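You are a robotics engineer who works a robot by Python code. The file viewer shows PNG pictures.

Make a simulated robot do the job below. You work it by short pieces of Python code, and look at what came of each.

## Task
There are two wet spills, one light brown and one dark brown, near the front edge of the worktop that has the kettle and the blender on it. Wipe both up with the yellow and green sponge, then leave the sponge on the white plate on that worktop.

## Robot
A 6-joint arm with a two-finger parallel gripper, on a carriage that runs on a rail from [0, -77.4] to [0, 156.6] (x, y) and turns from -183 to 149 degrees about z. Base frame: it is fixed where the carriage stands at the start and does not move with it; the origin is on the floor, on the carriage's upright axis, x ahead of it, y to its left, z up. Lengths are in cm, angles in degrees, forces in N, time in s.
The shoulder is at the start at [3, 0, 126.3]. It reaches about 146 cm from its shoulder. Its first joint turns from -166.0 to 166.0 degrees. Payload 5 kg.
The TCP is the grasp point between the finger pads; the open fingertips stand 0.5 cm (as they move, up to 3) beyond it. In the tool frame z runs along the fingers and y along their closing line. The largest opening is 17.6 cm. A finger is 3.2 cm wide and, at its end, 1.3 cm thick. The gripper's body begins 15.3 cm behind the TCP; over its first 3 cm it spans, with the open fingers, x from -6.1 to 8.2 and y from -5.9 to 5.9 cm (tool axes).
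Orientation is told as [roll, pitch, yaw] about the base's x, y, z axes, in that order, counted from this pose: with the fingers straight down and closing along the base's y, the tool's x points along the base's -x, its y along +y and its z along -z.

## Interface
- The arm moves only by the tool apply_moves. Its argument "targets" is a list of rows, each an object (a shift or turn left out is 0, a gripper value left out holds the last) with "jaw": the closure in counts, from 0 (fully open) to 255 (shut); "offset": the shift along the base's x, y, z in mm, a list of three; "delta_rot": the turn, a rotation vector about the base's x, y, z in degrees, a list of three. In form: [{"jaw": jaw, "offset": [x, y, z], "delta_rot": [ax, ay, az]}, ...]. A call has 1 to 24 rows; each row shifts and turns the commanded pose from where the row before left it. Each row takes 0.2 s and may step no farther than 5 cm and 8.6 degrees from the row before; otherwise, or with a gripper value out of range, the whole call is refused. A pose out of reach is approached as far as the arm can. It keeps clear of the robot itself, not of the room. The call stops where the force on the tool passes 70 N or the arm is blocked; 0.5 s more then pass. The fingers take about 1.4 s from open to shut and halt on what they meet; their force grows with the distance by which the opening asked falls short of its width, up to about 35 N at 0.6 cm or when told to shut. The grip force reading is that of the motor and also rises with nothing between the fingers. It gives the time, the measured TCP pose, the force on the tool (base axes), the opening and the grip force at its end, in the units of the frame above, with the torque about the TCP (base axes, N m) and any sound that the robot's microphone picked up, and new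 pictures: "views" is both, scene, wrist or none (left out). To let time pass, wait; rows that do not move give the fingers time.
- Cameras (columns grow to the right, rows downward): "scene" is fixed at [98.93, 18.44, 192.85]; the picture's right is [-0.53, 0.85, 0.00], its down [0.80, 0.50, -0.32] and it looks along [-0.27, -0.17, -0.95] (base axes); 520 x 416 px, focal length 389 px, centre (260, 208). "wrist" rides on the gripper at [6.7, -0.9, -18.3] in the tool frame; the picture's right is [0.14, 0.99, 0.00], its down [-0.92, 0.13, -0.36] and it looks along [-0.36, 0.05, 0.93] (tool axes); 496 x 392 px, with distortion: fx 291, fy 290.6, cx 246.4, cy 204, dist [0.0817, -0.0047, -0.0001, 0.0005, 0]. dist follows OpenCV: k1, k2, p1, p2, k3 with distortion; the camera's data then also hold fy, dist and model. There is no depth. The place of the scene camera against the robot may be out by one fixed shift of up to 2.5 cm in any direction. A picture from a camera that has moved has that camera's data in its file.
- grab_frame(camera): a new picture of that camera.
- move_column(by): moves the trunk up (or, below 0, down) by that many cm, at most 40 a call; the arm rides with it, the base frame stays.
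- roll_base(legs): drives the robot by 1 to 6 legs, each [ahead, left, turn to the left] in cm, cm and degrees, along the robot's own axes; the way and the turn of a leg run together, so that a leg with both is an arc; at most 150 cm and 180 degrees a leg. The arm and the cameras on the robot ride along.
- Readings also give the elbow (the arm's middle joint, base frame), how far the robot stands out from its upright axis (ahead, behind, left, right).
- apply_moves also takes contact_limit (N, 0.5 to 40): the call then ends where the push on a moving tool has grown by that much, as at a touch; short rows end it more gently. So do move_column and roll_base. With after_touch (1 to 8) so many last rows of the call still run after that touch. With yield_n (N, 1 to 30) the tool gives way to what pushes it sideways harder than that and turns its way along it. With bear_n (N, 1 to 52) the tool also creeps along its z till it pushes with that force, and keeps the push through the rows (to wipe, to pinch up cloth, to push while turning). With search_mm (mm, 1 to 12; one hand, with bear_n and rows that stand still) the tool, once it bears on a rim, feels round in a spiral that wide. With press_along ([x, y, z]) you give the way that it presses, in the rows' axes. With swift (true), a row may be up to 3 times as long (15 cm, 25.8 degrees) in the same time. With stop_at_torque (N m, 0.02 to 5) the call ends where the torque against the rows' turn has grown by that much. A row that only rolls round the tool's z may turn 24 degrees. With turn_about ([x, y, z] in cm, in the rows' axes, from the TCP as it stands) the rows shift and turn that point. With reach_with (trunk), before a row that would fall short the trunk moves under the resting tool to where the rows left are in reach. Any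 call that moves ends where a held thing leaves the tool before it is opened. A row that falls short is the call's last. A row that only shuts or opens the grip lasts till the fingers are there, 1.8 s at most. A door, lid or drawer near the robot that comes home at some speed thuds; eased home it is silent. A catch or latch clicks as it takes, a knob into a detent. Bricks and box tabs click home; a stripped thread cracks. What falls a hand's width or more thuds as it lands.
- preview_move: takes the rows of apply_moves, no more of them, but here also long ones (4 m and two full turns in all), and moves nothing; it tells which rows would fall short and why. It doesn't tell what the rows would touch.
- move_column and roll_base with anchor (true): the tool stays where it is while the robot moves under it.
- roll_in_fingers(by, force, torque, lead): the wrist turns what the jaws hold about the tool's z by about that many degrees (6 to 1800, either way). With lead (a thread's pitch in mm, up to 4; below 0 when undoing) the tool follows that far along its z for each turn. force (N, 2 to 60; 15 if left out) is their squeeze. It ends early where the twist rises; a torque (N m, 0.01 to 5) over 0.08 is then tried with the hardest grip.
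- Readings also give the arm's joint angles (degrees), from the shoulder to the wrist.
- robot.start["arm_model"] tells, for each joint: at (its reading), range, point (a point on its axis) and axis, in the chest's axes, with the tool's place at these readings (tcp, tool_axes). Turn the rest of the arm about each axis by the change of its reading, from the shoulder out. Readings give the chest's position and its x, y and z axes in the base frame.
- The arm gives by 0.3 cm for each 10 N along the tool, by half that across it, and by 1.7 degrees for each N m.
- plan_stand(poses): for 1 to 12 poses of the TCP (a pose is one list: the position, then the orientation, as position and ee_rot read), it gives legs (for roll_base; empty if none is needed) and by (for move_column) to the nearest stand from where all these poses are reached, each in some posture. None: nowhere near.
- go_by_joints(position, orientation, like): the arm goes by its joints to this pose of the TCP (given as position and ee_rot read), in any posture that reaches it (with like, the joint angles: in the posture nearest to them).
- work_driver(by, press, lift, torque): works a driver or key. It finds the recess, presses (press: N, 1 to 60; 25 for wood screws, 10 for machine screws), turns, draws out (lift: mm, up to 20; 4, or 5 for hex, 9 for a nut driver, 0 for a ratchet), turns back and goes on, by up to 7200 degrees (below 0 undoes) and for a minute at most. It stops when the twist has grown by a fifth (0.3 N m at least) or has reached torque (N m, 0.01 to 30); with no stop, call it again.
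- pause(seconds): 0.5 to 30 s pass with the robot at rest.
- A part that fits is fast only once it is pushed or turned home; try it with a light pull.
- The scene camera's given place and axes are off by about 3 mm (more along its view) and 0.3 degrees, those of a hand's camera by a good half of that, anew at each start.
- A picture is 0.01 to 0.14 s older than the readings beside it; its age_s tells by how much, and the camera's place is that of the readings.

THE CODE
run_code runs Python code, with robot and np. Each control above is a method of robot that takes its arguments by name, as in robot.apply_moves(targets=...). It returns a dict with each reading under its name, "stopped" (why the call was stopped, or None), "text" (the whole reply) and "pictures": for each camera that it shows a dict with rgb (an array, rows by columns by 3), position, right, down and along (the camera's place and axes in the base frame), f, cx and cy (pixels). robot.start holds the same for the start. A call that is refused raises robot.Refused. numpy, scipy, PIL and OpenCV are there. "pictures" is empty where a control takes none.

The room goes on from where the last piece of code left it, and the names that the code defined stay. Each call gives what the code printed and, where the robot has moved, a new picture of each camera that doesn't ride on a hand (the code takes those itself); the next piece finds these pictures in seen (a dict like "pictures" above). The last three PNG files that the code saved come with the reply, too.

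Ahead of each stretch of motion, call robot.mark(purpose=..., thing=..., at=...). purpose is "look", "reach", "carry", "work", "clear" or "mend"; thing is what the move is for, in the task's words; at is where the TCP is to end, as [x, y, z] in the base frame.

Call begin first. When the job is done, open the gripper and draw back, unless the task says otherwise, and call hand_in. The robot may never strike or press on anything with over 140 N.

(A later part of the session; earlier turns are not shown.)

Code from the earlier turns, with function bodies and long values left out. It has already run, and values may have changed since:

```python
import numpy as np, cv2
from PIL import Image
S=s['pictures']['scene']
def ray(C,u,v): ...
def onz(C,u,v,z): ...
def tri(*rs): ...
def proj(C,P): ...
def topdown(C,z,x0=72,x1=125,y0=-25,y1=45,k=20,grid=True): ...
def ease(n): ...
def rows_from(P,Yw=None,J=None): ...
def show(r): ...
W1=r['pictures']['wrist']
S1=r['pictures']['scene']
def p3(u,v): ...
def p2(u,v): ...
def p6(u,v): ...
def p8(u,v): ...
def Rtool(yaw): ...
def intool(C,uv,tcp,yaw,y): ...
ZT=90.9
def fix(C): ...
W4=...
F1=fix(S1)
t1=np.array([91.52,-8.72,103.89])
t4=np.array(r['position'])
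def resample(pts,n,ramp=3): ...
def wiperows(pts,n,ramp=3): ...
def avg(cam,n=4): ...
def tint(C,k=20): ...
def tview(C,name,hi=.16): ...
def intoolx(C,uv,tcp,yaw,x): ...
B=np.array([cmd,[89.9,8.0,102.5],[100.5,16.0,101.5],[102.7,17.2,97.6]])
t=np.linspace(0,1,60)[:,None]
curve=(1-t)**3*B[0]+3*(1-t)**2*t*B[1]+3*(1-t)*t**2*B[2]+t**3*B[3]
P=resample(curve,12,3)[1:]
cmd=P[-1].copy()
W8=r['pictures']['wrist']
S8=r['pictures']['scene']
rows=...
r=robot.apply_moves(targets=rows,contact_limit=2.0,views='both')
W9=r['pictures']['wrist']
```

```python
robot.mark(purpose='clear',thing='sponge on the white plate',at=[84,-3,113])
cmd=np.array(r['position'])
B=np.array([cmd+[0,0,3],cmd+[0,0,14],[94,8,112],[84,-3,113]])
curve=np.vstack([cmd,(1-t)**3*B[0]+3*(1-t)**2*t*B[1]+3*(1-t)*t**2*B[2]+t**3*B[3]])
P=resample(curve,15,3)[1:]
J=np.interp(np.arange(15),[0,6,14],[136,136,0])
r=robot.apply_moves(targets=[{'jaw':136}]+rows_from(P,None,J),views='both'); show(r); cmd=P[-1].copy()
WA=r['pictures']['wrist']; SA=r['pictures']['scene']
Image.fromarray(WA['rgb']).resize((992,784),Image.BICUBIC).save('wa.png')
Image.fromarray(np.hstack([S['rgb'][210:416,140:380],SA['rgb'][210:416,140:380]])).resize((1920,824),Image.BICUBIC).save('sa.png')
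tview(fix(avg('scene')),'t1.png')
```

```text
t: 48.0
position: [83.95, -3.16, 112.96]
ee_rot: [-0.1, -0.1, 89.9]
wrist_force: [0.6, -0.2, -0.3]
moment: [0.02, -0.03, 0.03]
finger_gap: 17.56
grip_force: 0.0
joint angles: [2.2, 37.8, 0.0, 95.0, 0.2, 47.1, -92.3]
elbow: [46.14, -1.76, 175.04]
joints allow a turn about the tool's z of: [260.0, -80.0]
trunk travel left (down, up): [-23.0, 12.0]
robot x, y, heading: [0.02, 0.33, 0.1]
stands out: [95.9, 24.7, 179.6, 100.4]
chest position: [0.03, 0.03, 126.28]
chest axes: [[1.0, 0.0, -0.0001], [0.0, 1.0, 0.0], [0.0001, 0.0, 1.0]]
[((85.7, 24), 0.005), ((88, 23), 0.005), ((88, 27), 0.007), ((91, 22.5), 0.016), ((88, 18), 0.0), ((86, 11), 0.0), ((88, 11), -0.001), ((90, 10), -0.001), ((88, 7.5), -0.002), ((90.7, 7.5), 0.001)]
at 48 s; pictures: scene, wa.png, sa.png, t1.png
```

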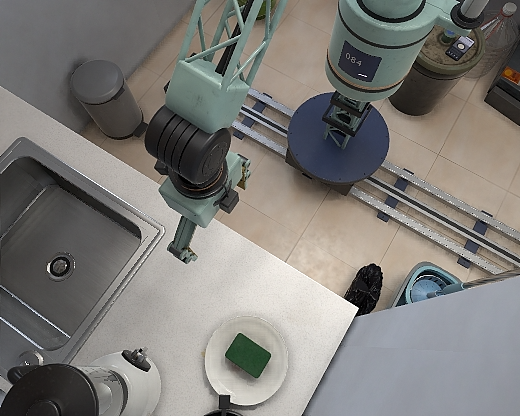

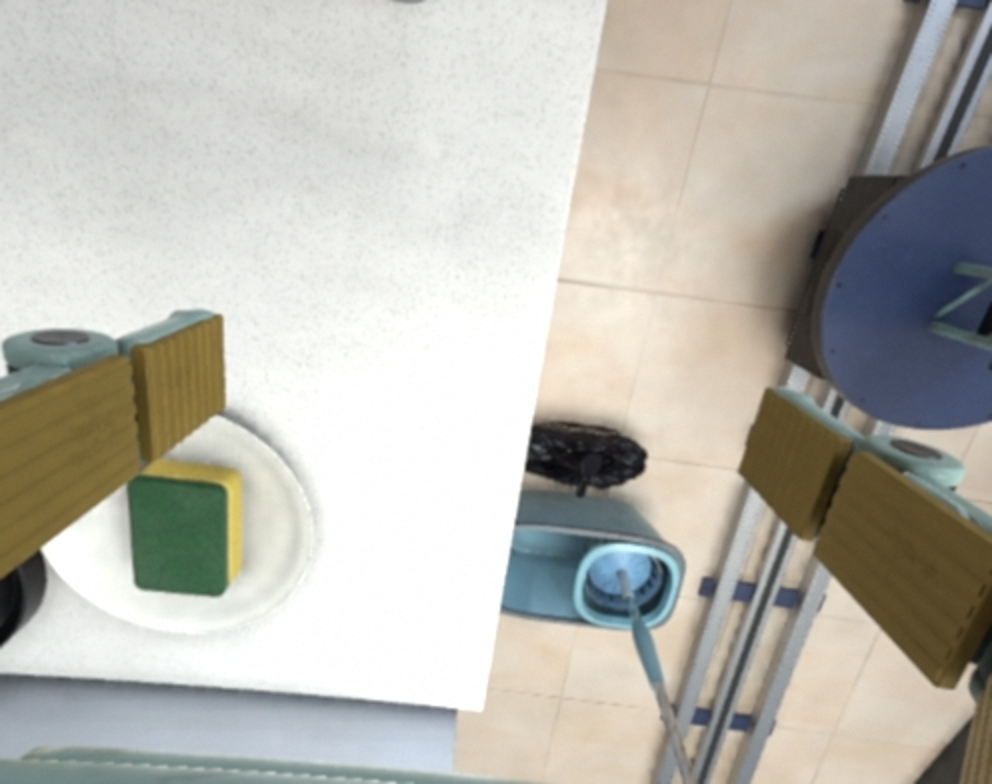

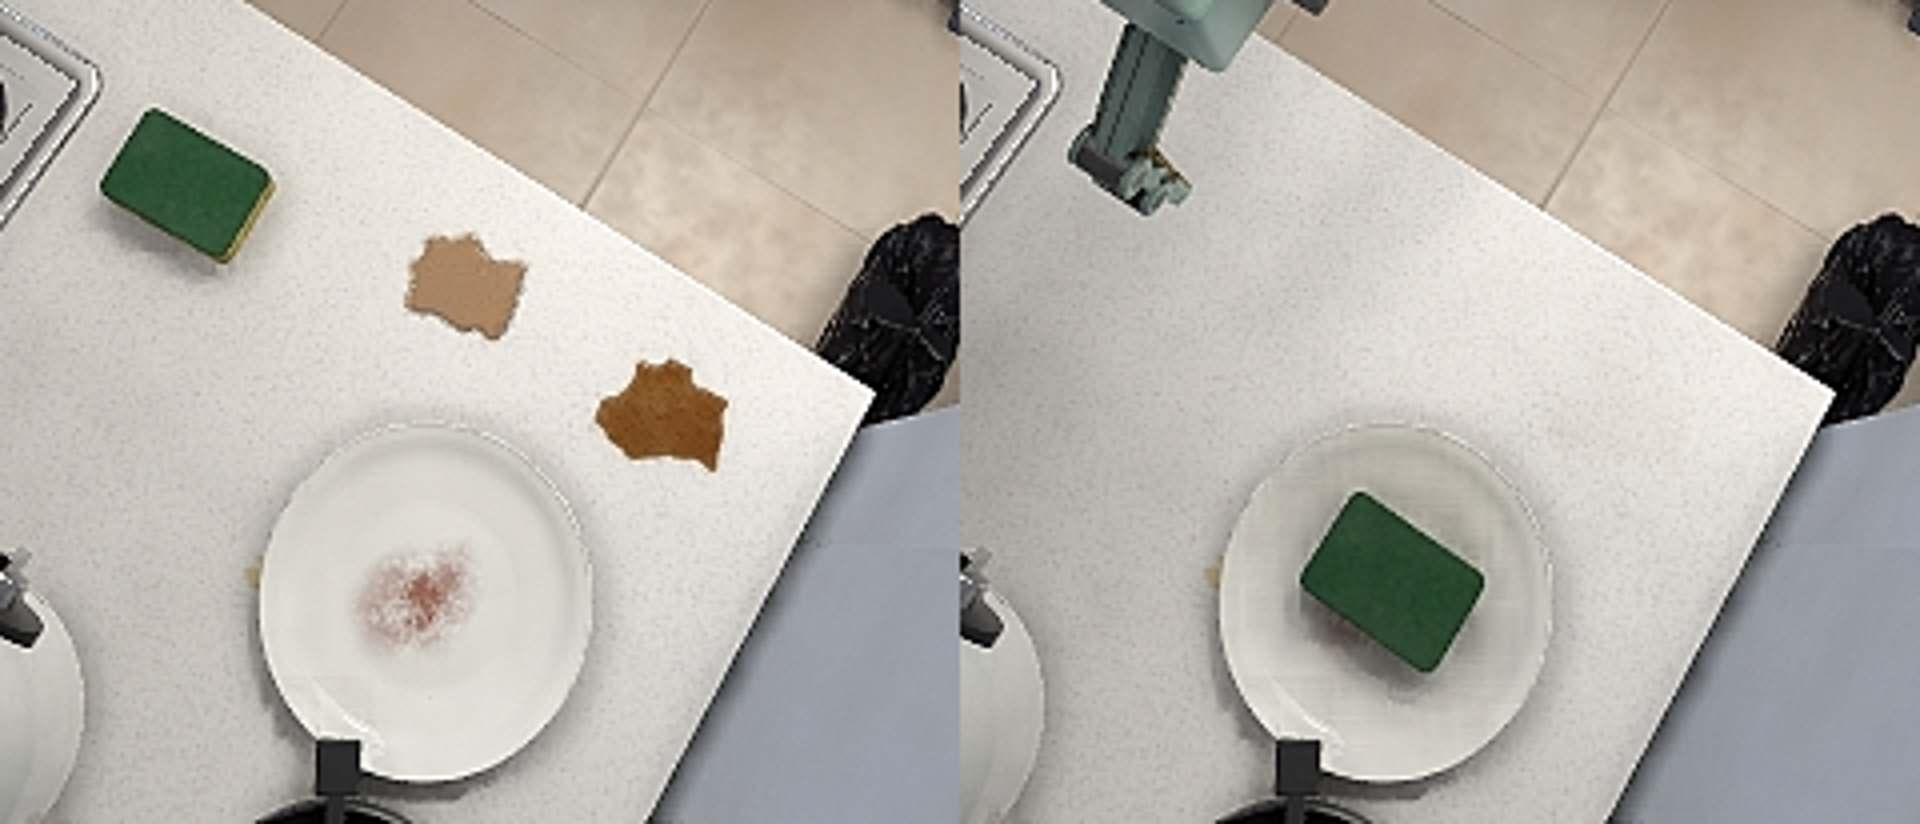

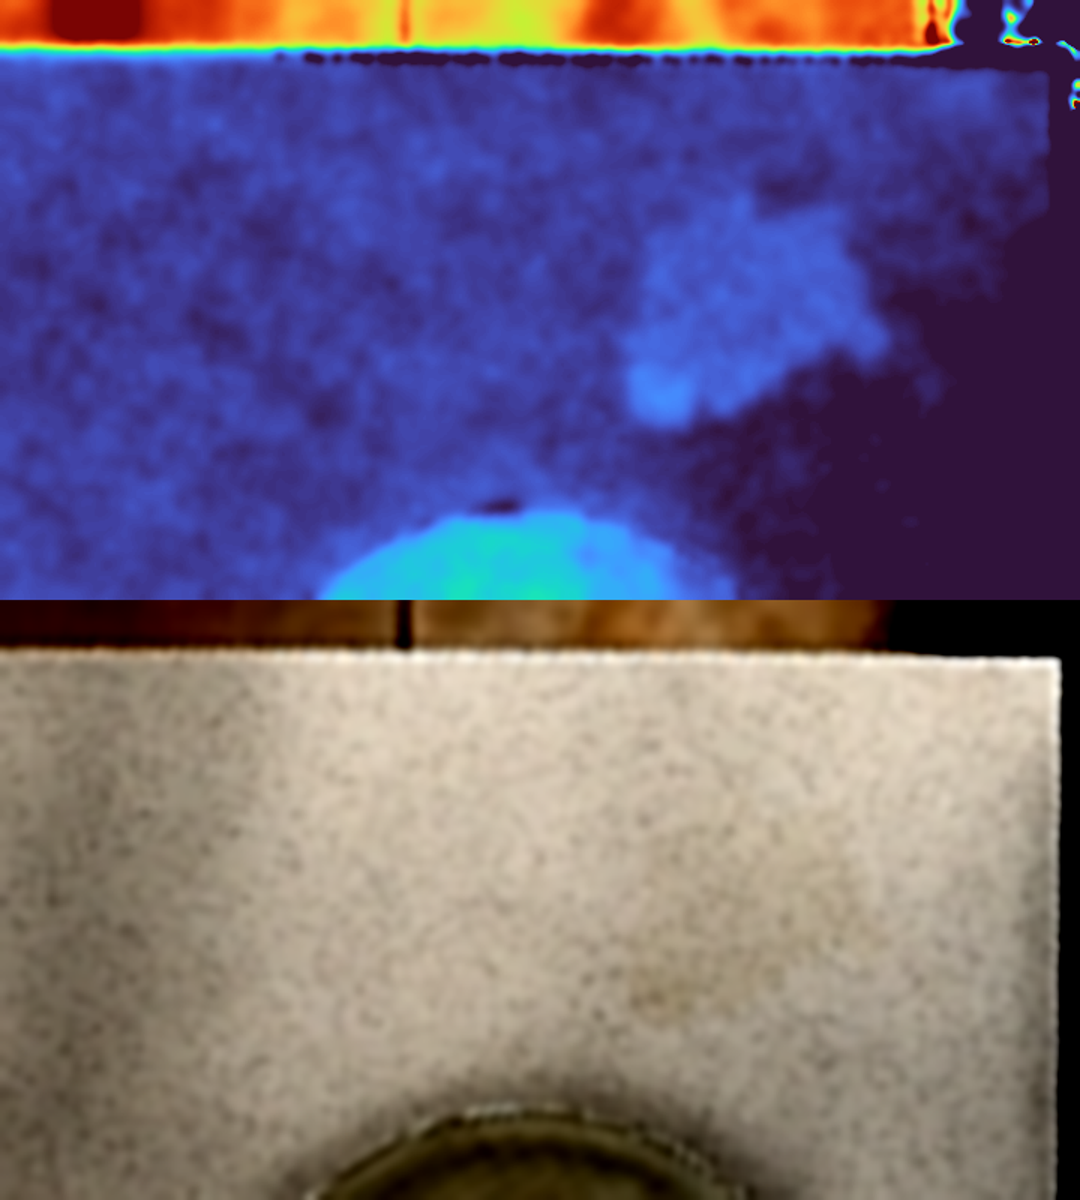

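```python
print('start');tview(fix(S),'t0.png')
print('41.5');tview(fix(S8),'t0.png',.06)
print('48');tview(fix(avg('scene',8)),'t1.png',.06)
r=robot.pause(seconds=10); print(r['t'])
AB=fix(avg('scene',8)); tview(AB,'t2.png',.06)
```

```text
start
[((85.7, 24), 0.679), ((88, 23), 0.619), ((88, 27), 0.705), ((91, 22.5), 0.455), ((88, 18), 0.002), ((86, 11), 0.341), ((88, 11), 0.361), ((90, 10), 0.315), ((88, 7.5), 0.363), ((90.7, 7.5), 0.296)]
41.5
[((85.7, 24), 0.122), ((88, 23), 0.124), ((88, 27), 0.125), ((91, 22.5), 0.126), ((88, 18), -0.121), ((86, 11), 0.115), ((88, 11), 0.087), ((90, 10), -0.083), ((88, 7.5), -0.075), ((90.7, 7.5), -0.058)]
48
[((85.7, 24), 0.005), ((88, 23), 0.005), ((88, 27), 0.007), ((91, 22.5), 0.015), ((88, 18), -0.001), ((86, 11), -0.001), ((88, 11), -0.0), ((90, 10), -0.003), ((88, 7.5), -0.002), ((90.7, 7.5), -0.001)]
58.0
[((85.7, 24), -0.004), ((88, 23), -0.005), ((88, 27), -0.007), ((91, 22.5), -0.002), ((88, 18), -0.001), ((86, 11), -0.001), ((88, 11), -0.002), ((90, 10), -0.004), ((88, 7.5), -0.002), ((90.7, 7.5), -0.003)]
at 58 s; pictures: scene, t0.png, t1.png, t2.png
```

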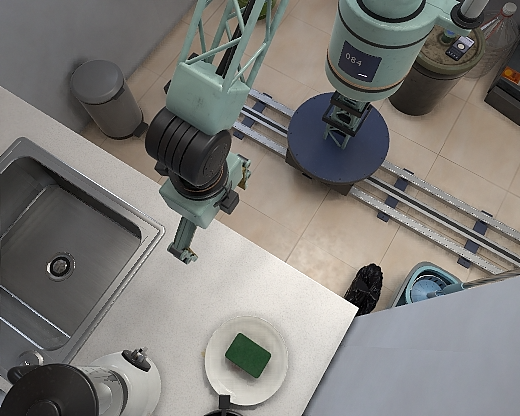

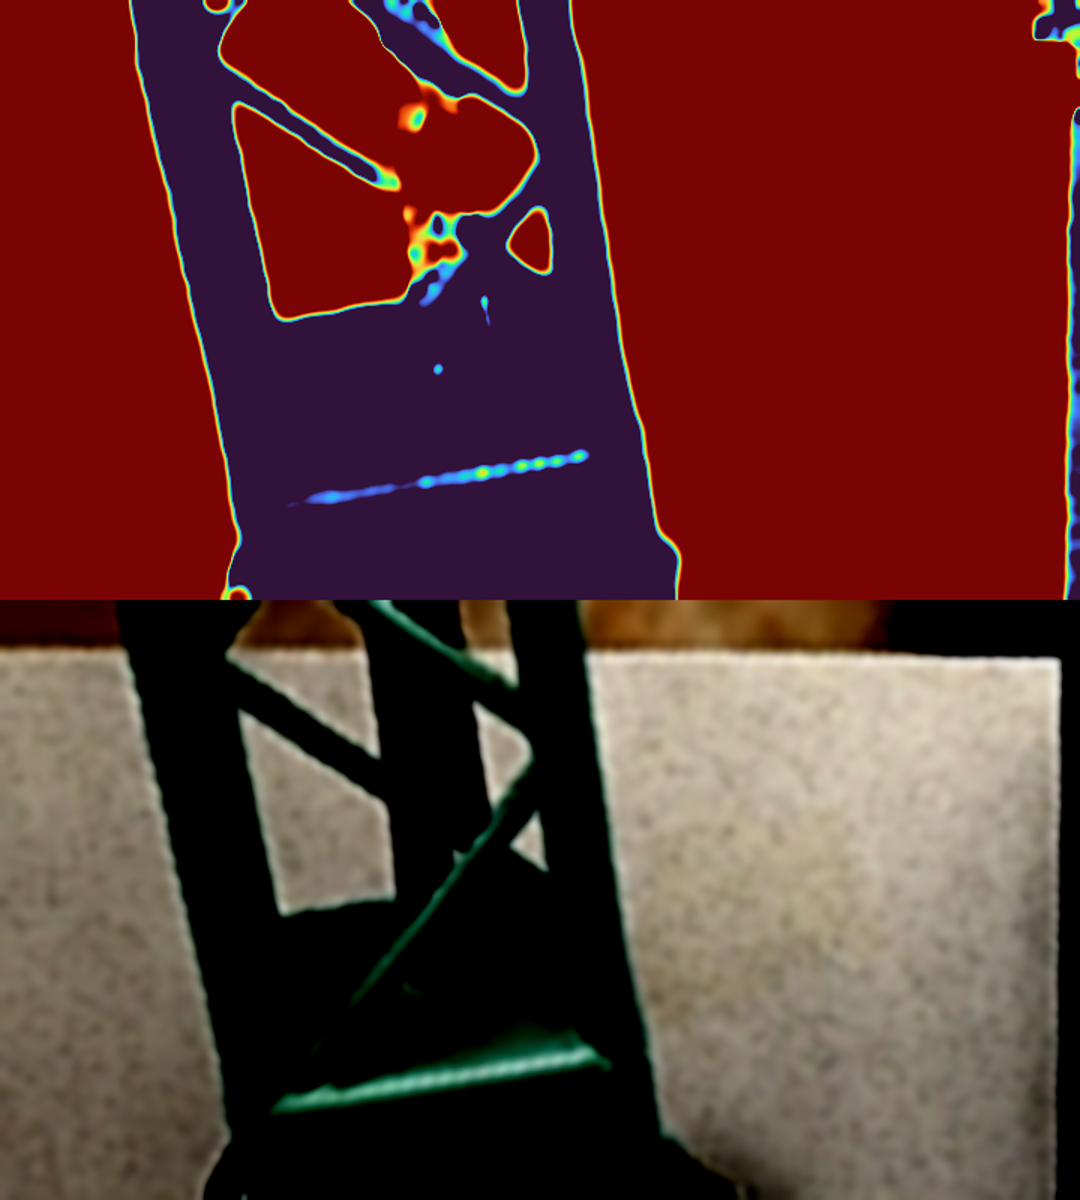

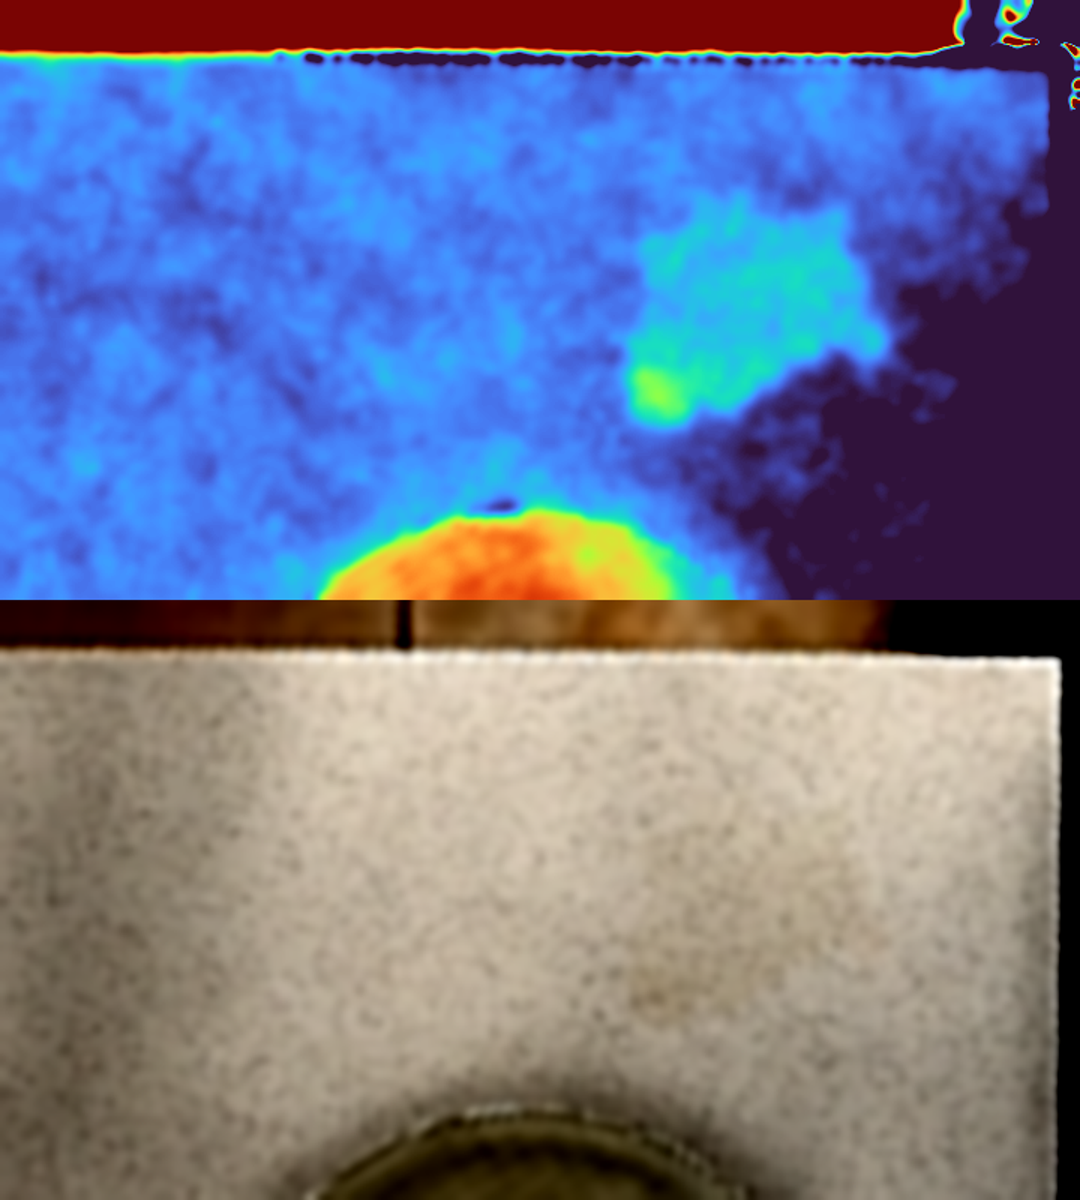

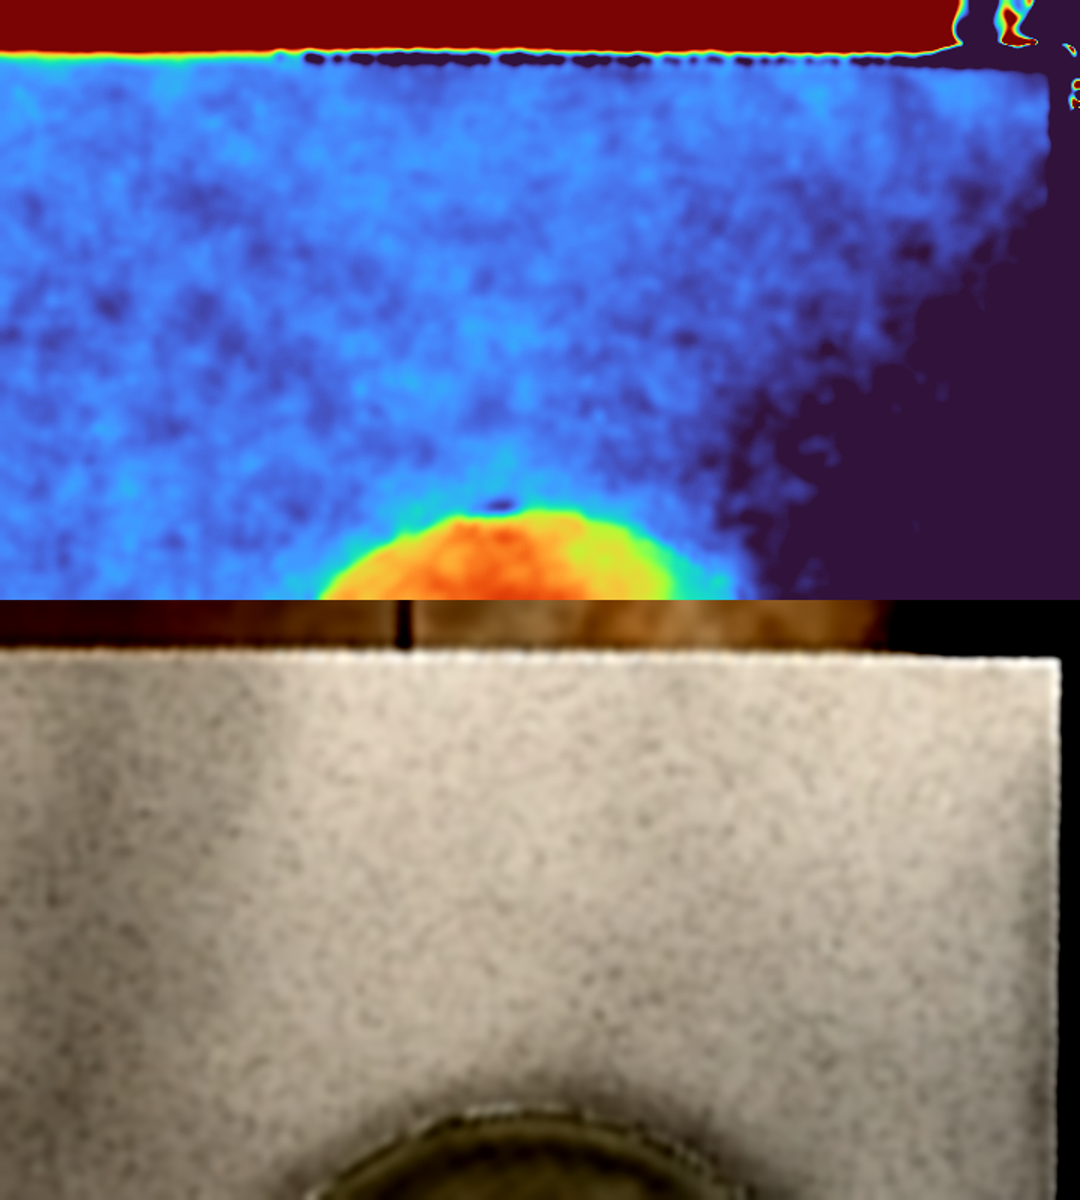

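Request:
hand_in()

```text
Handed in.
```

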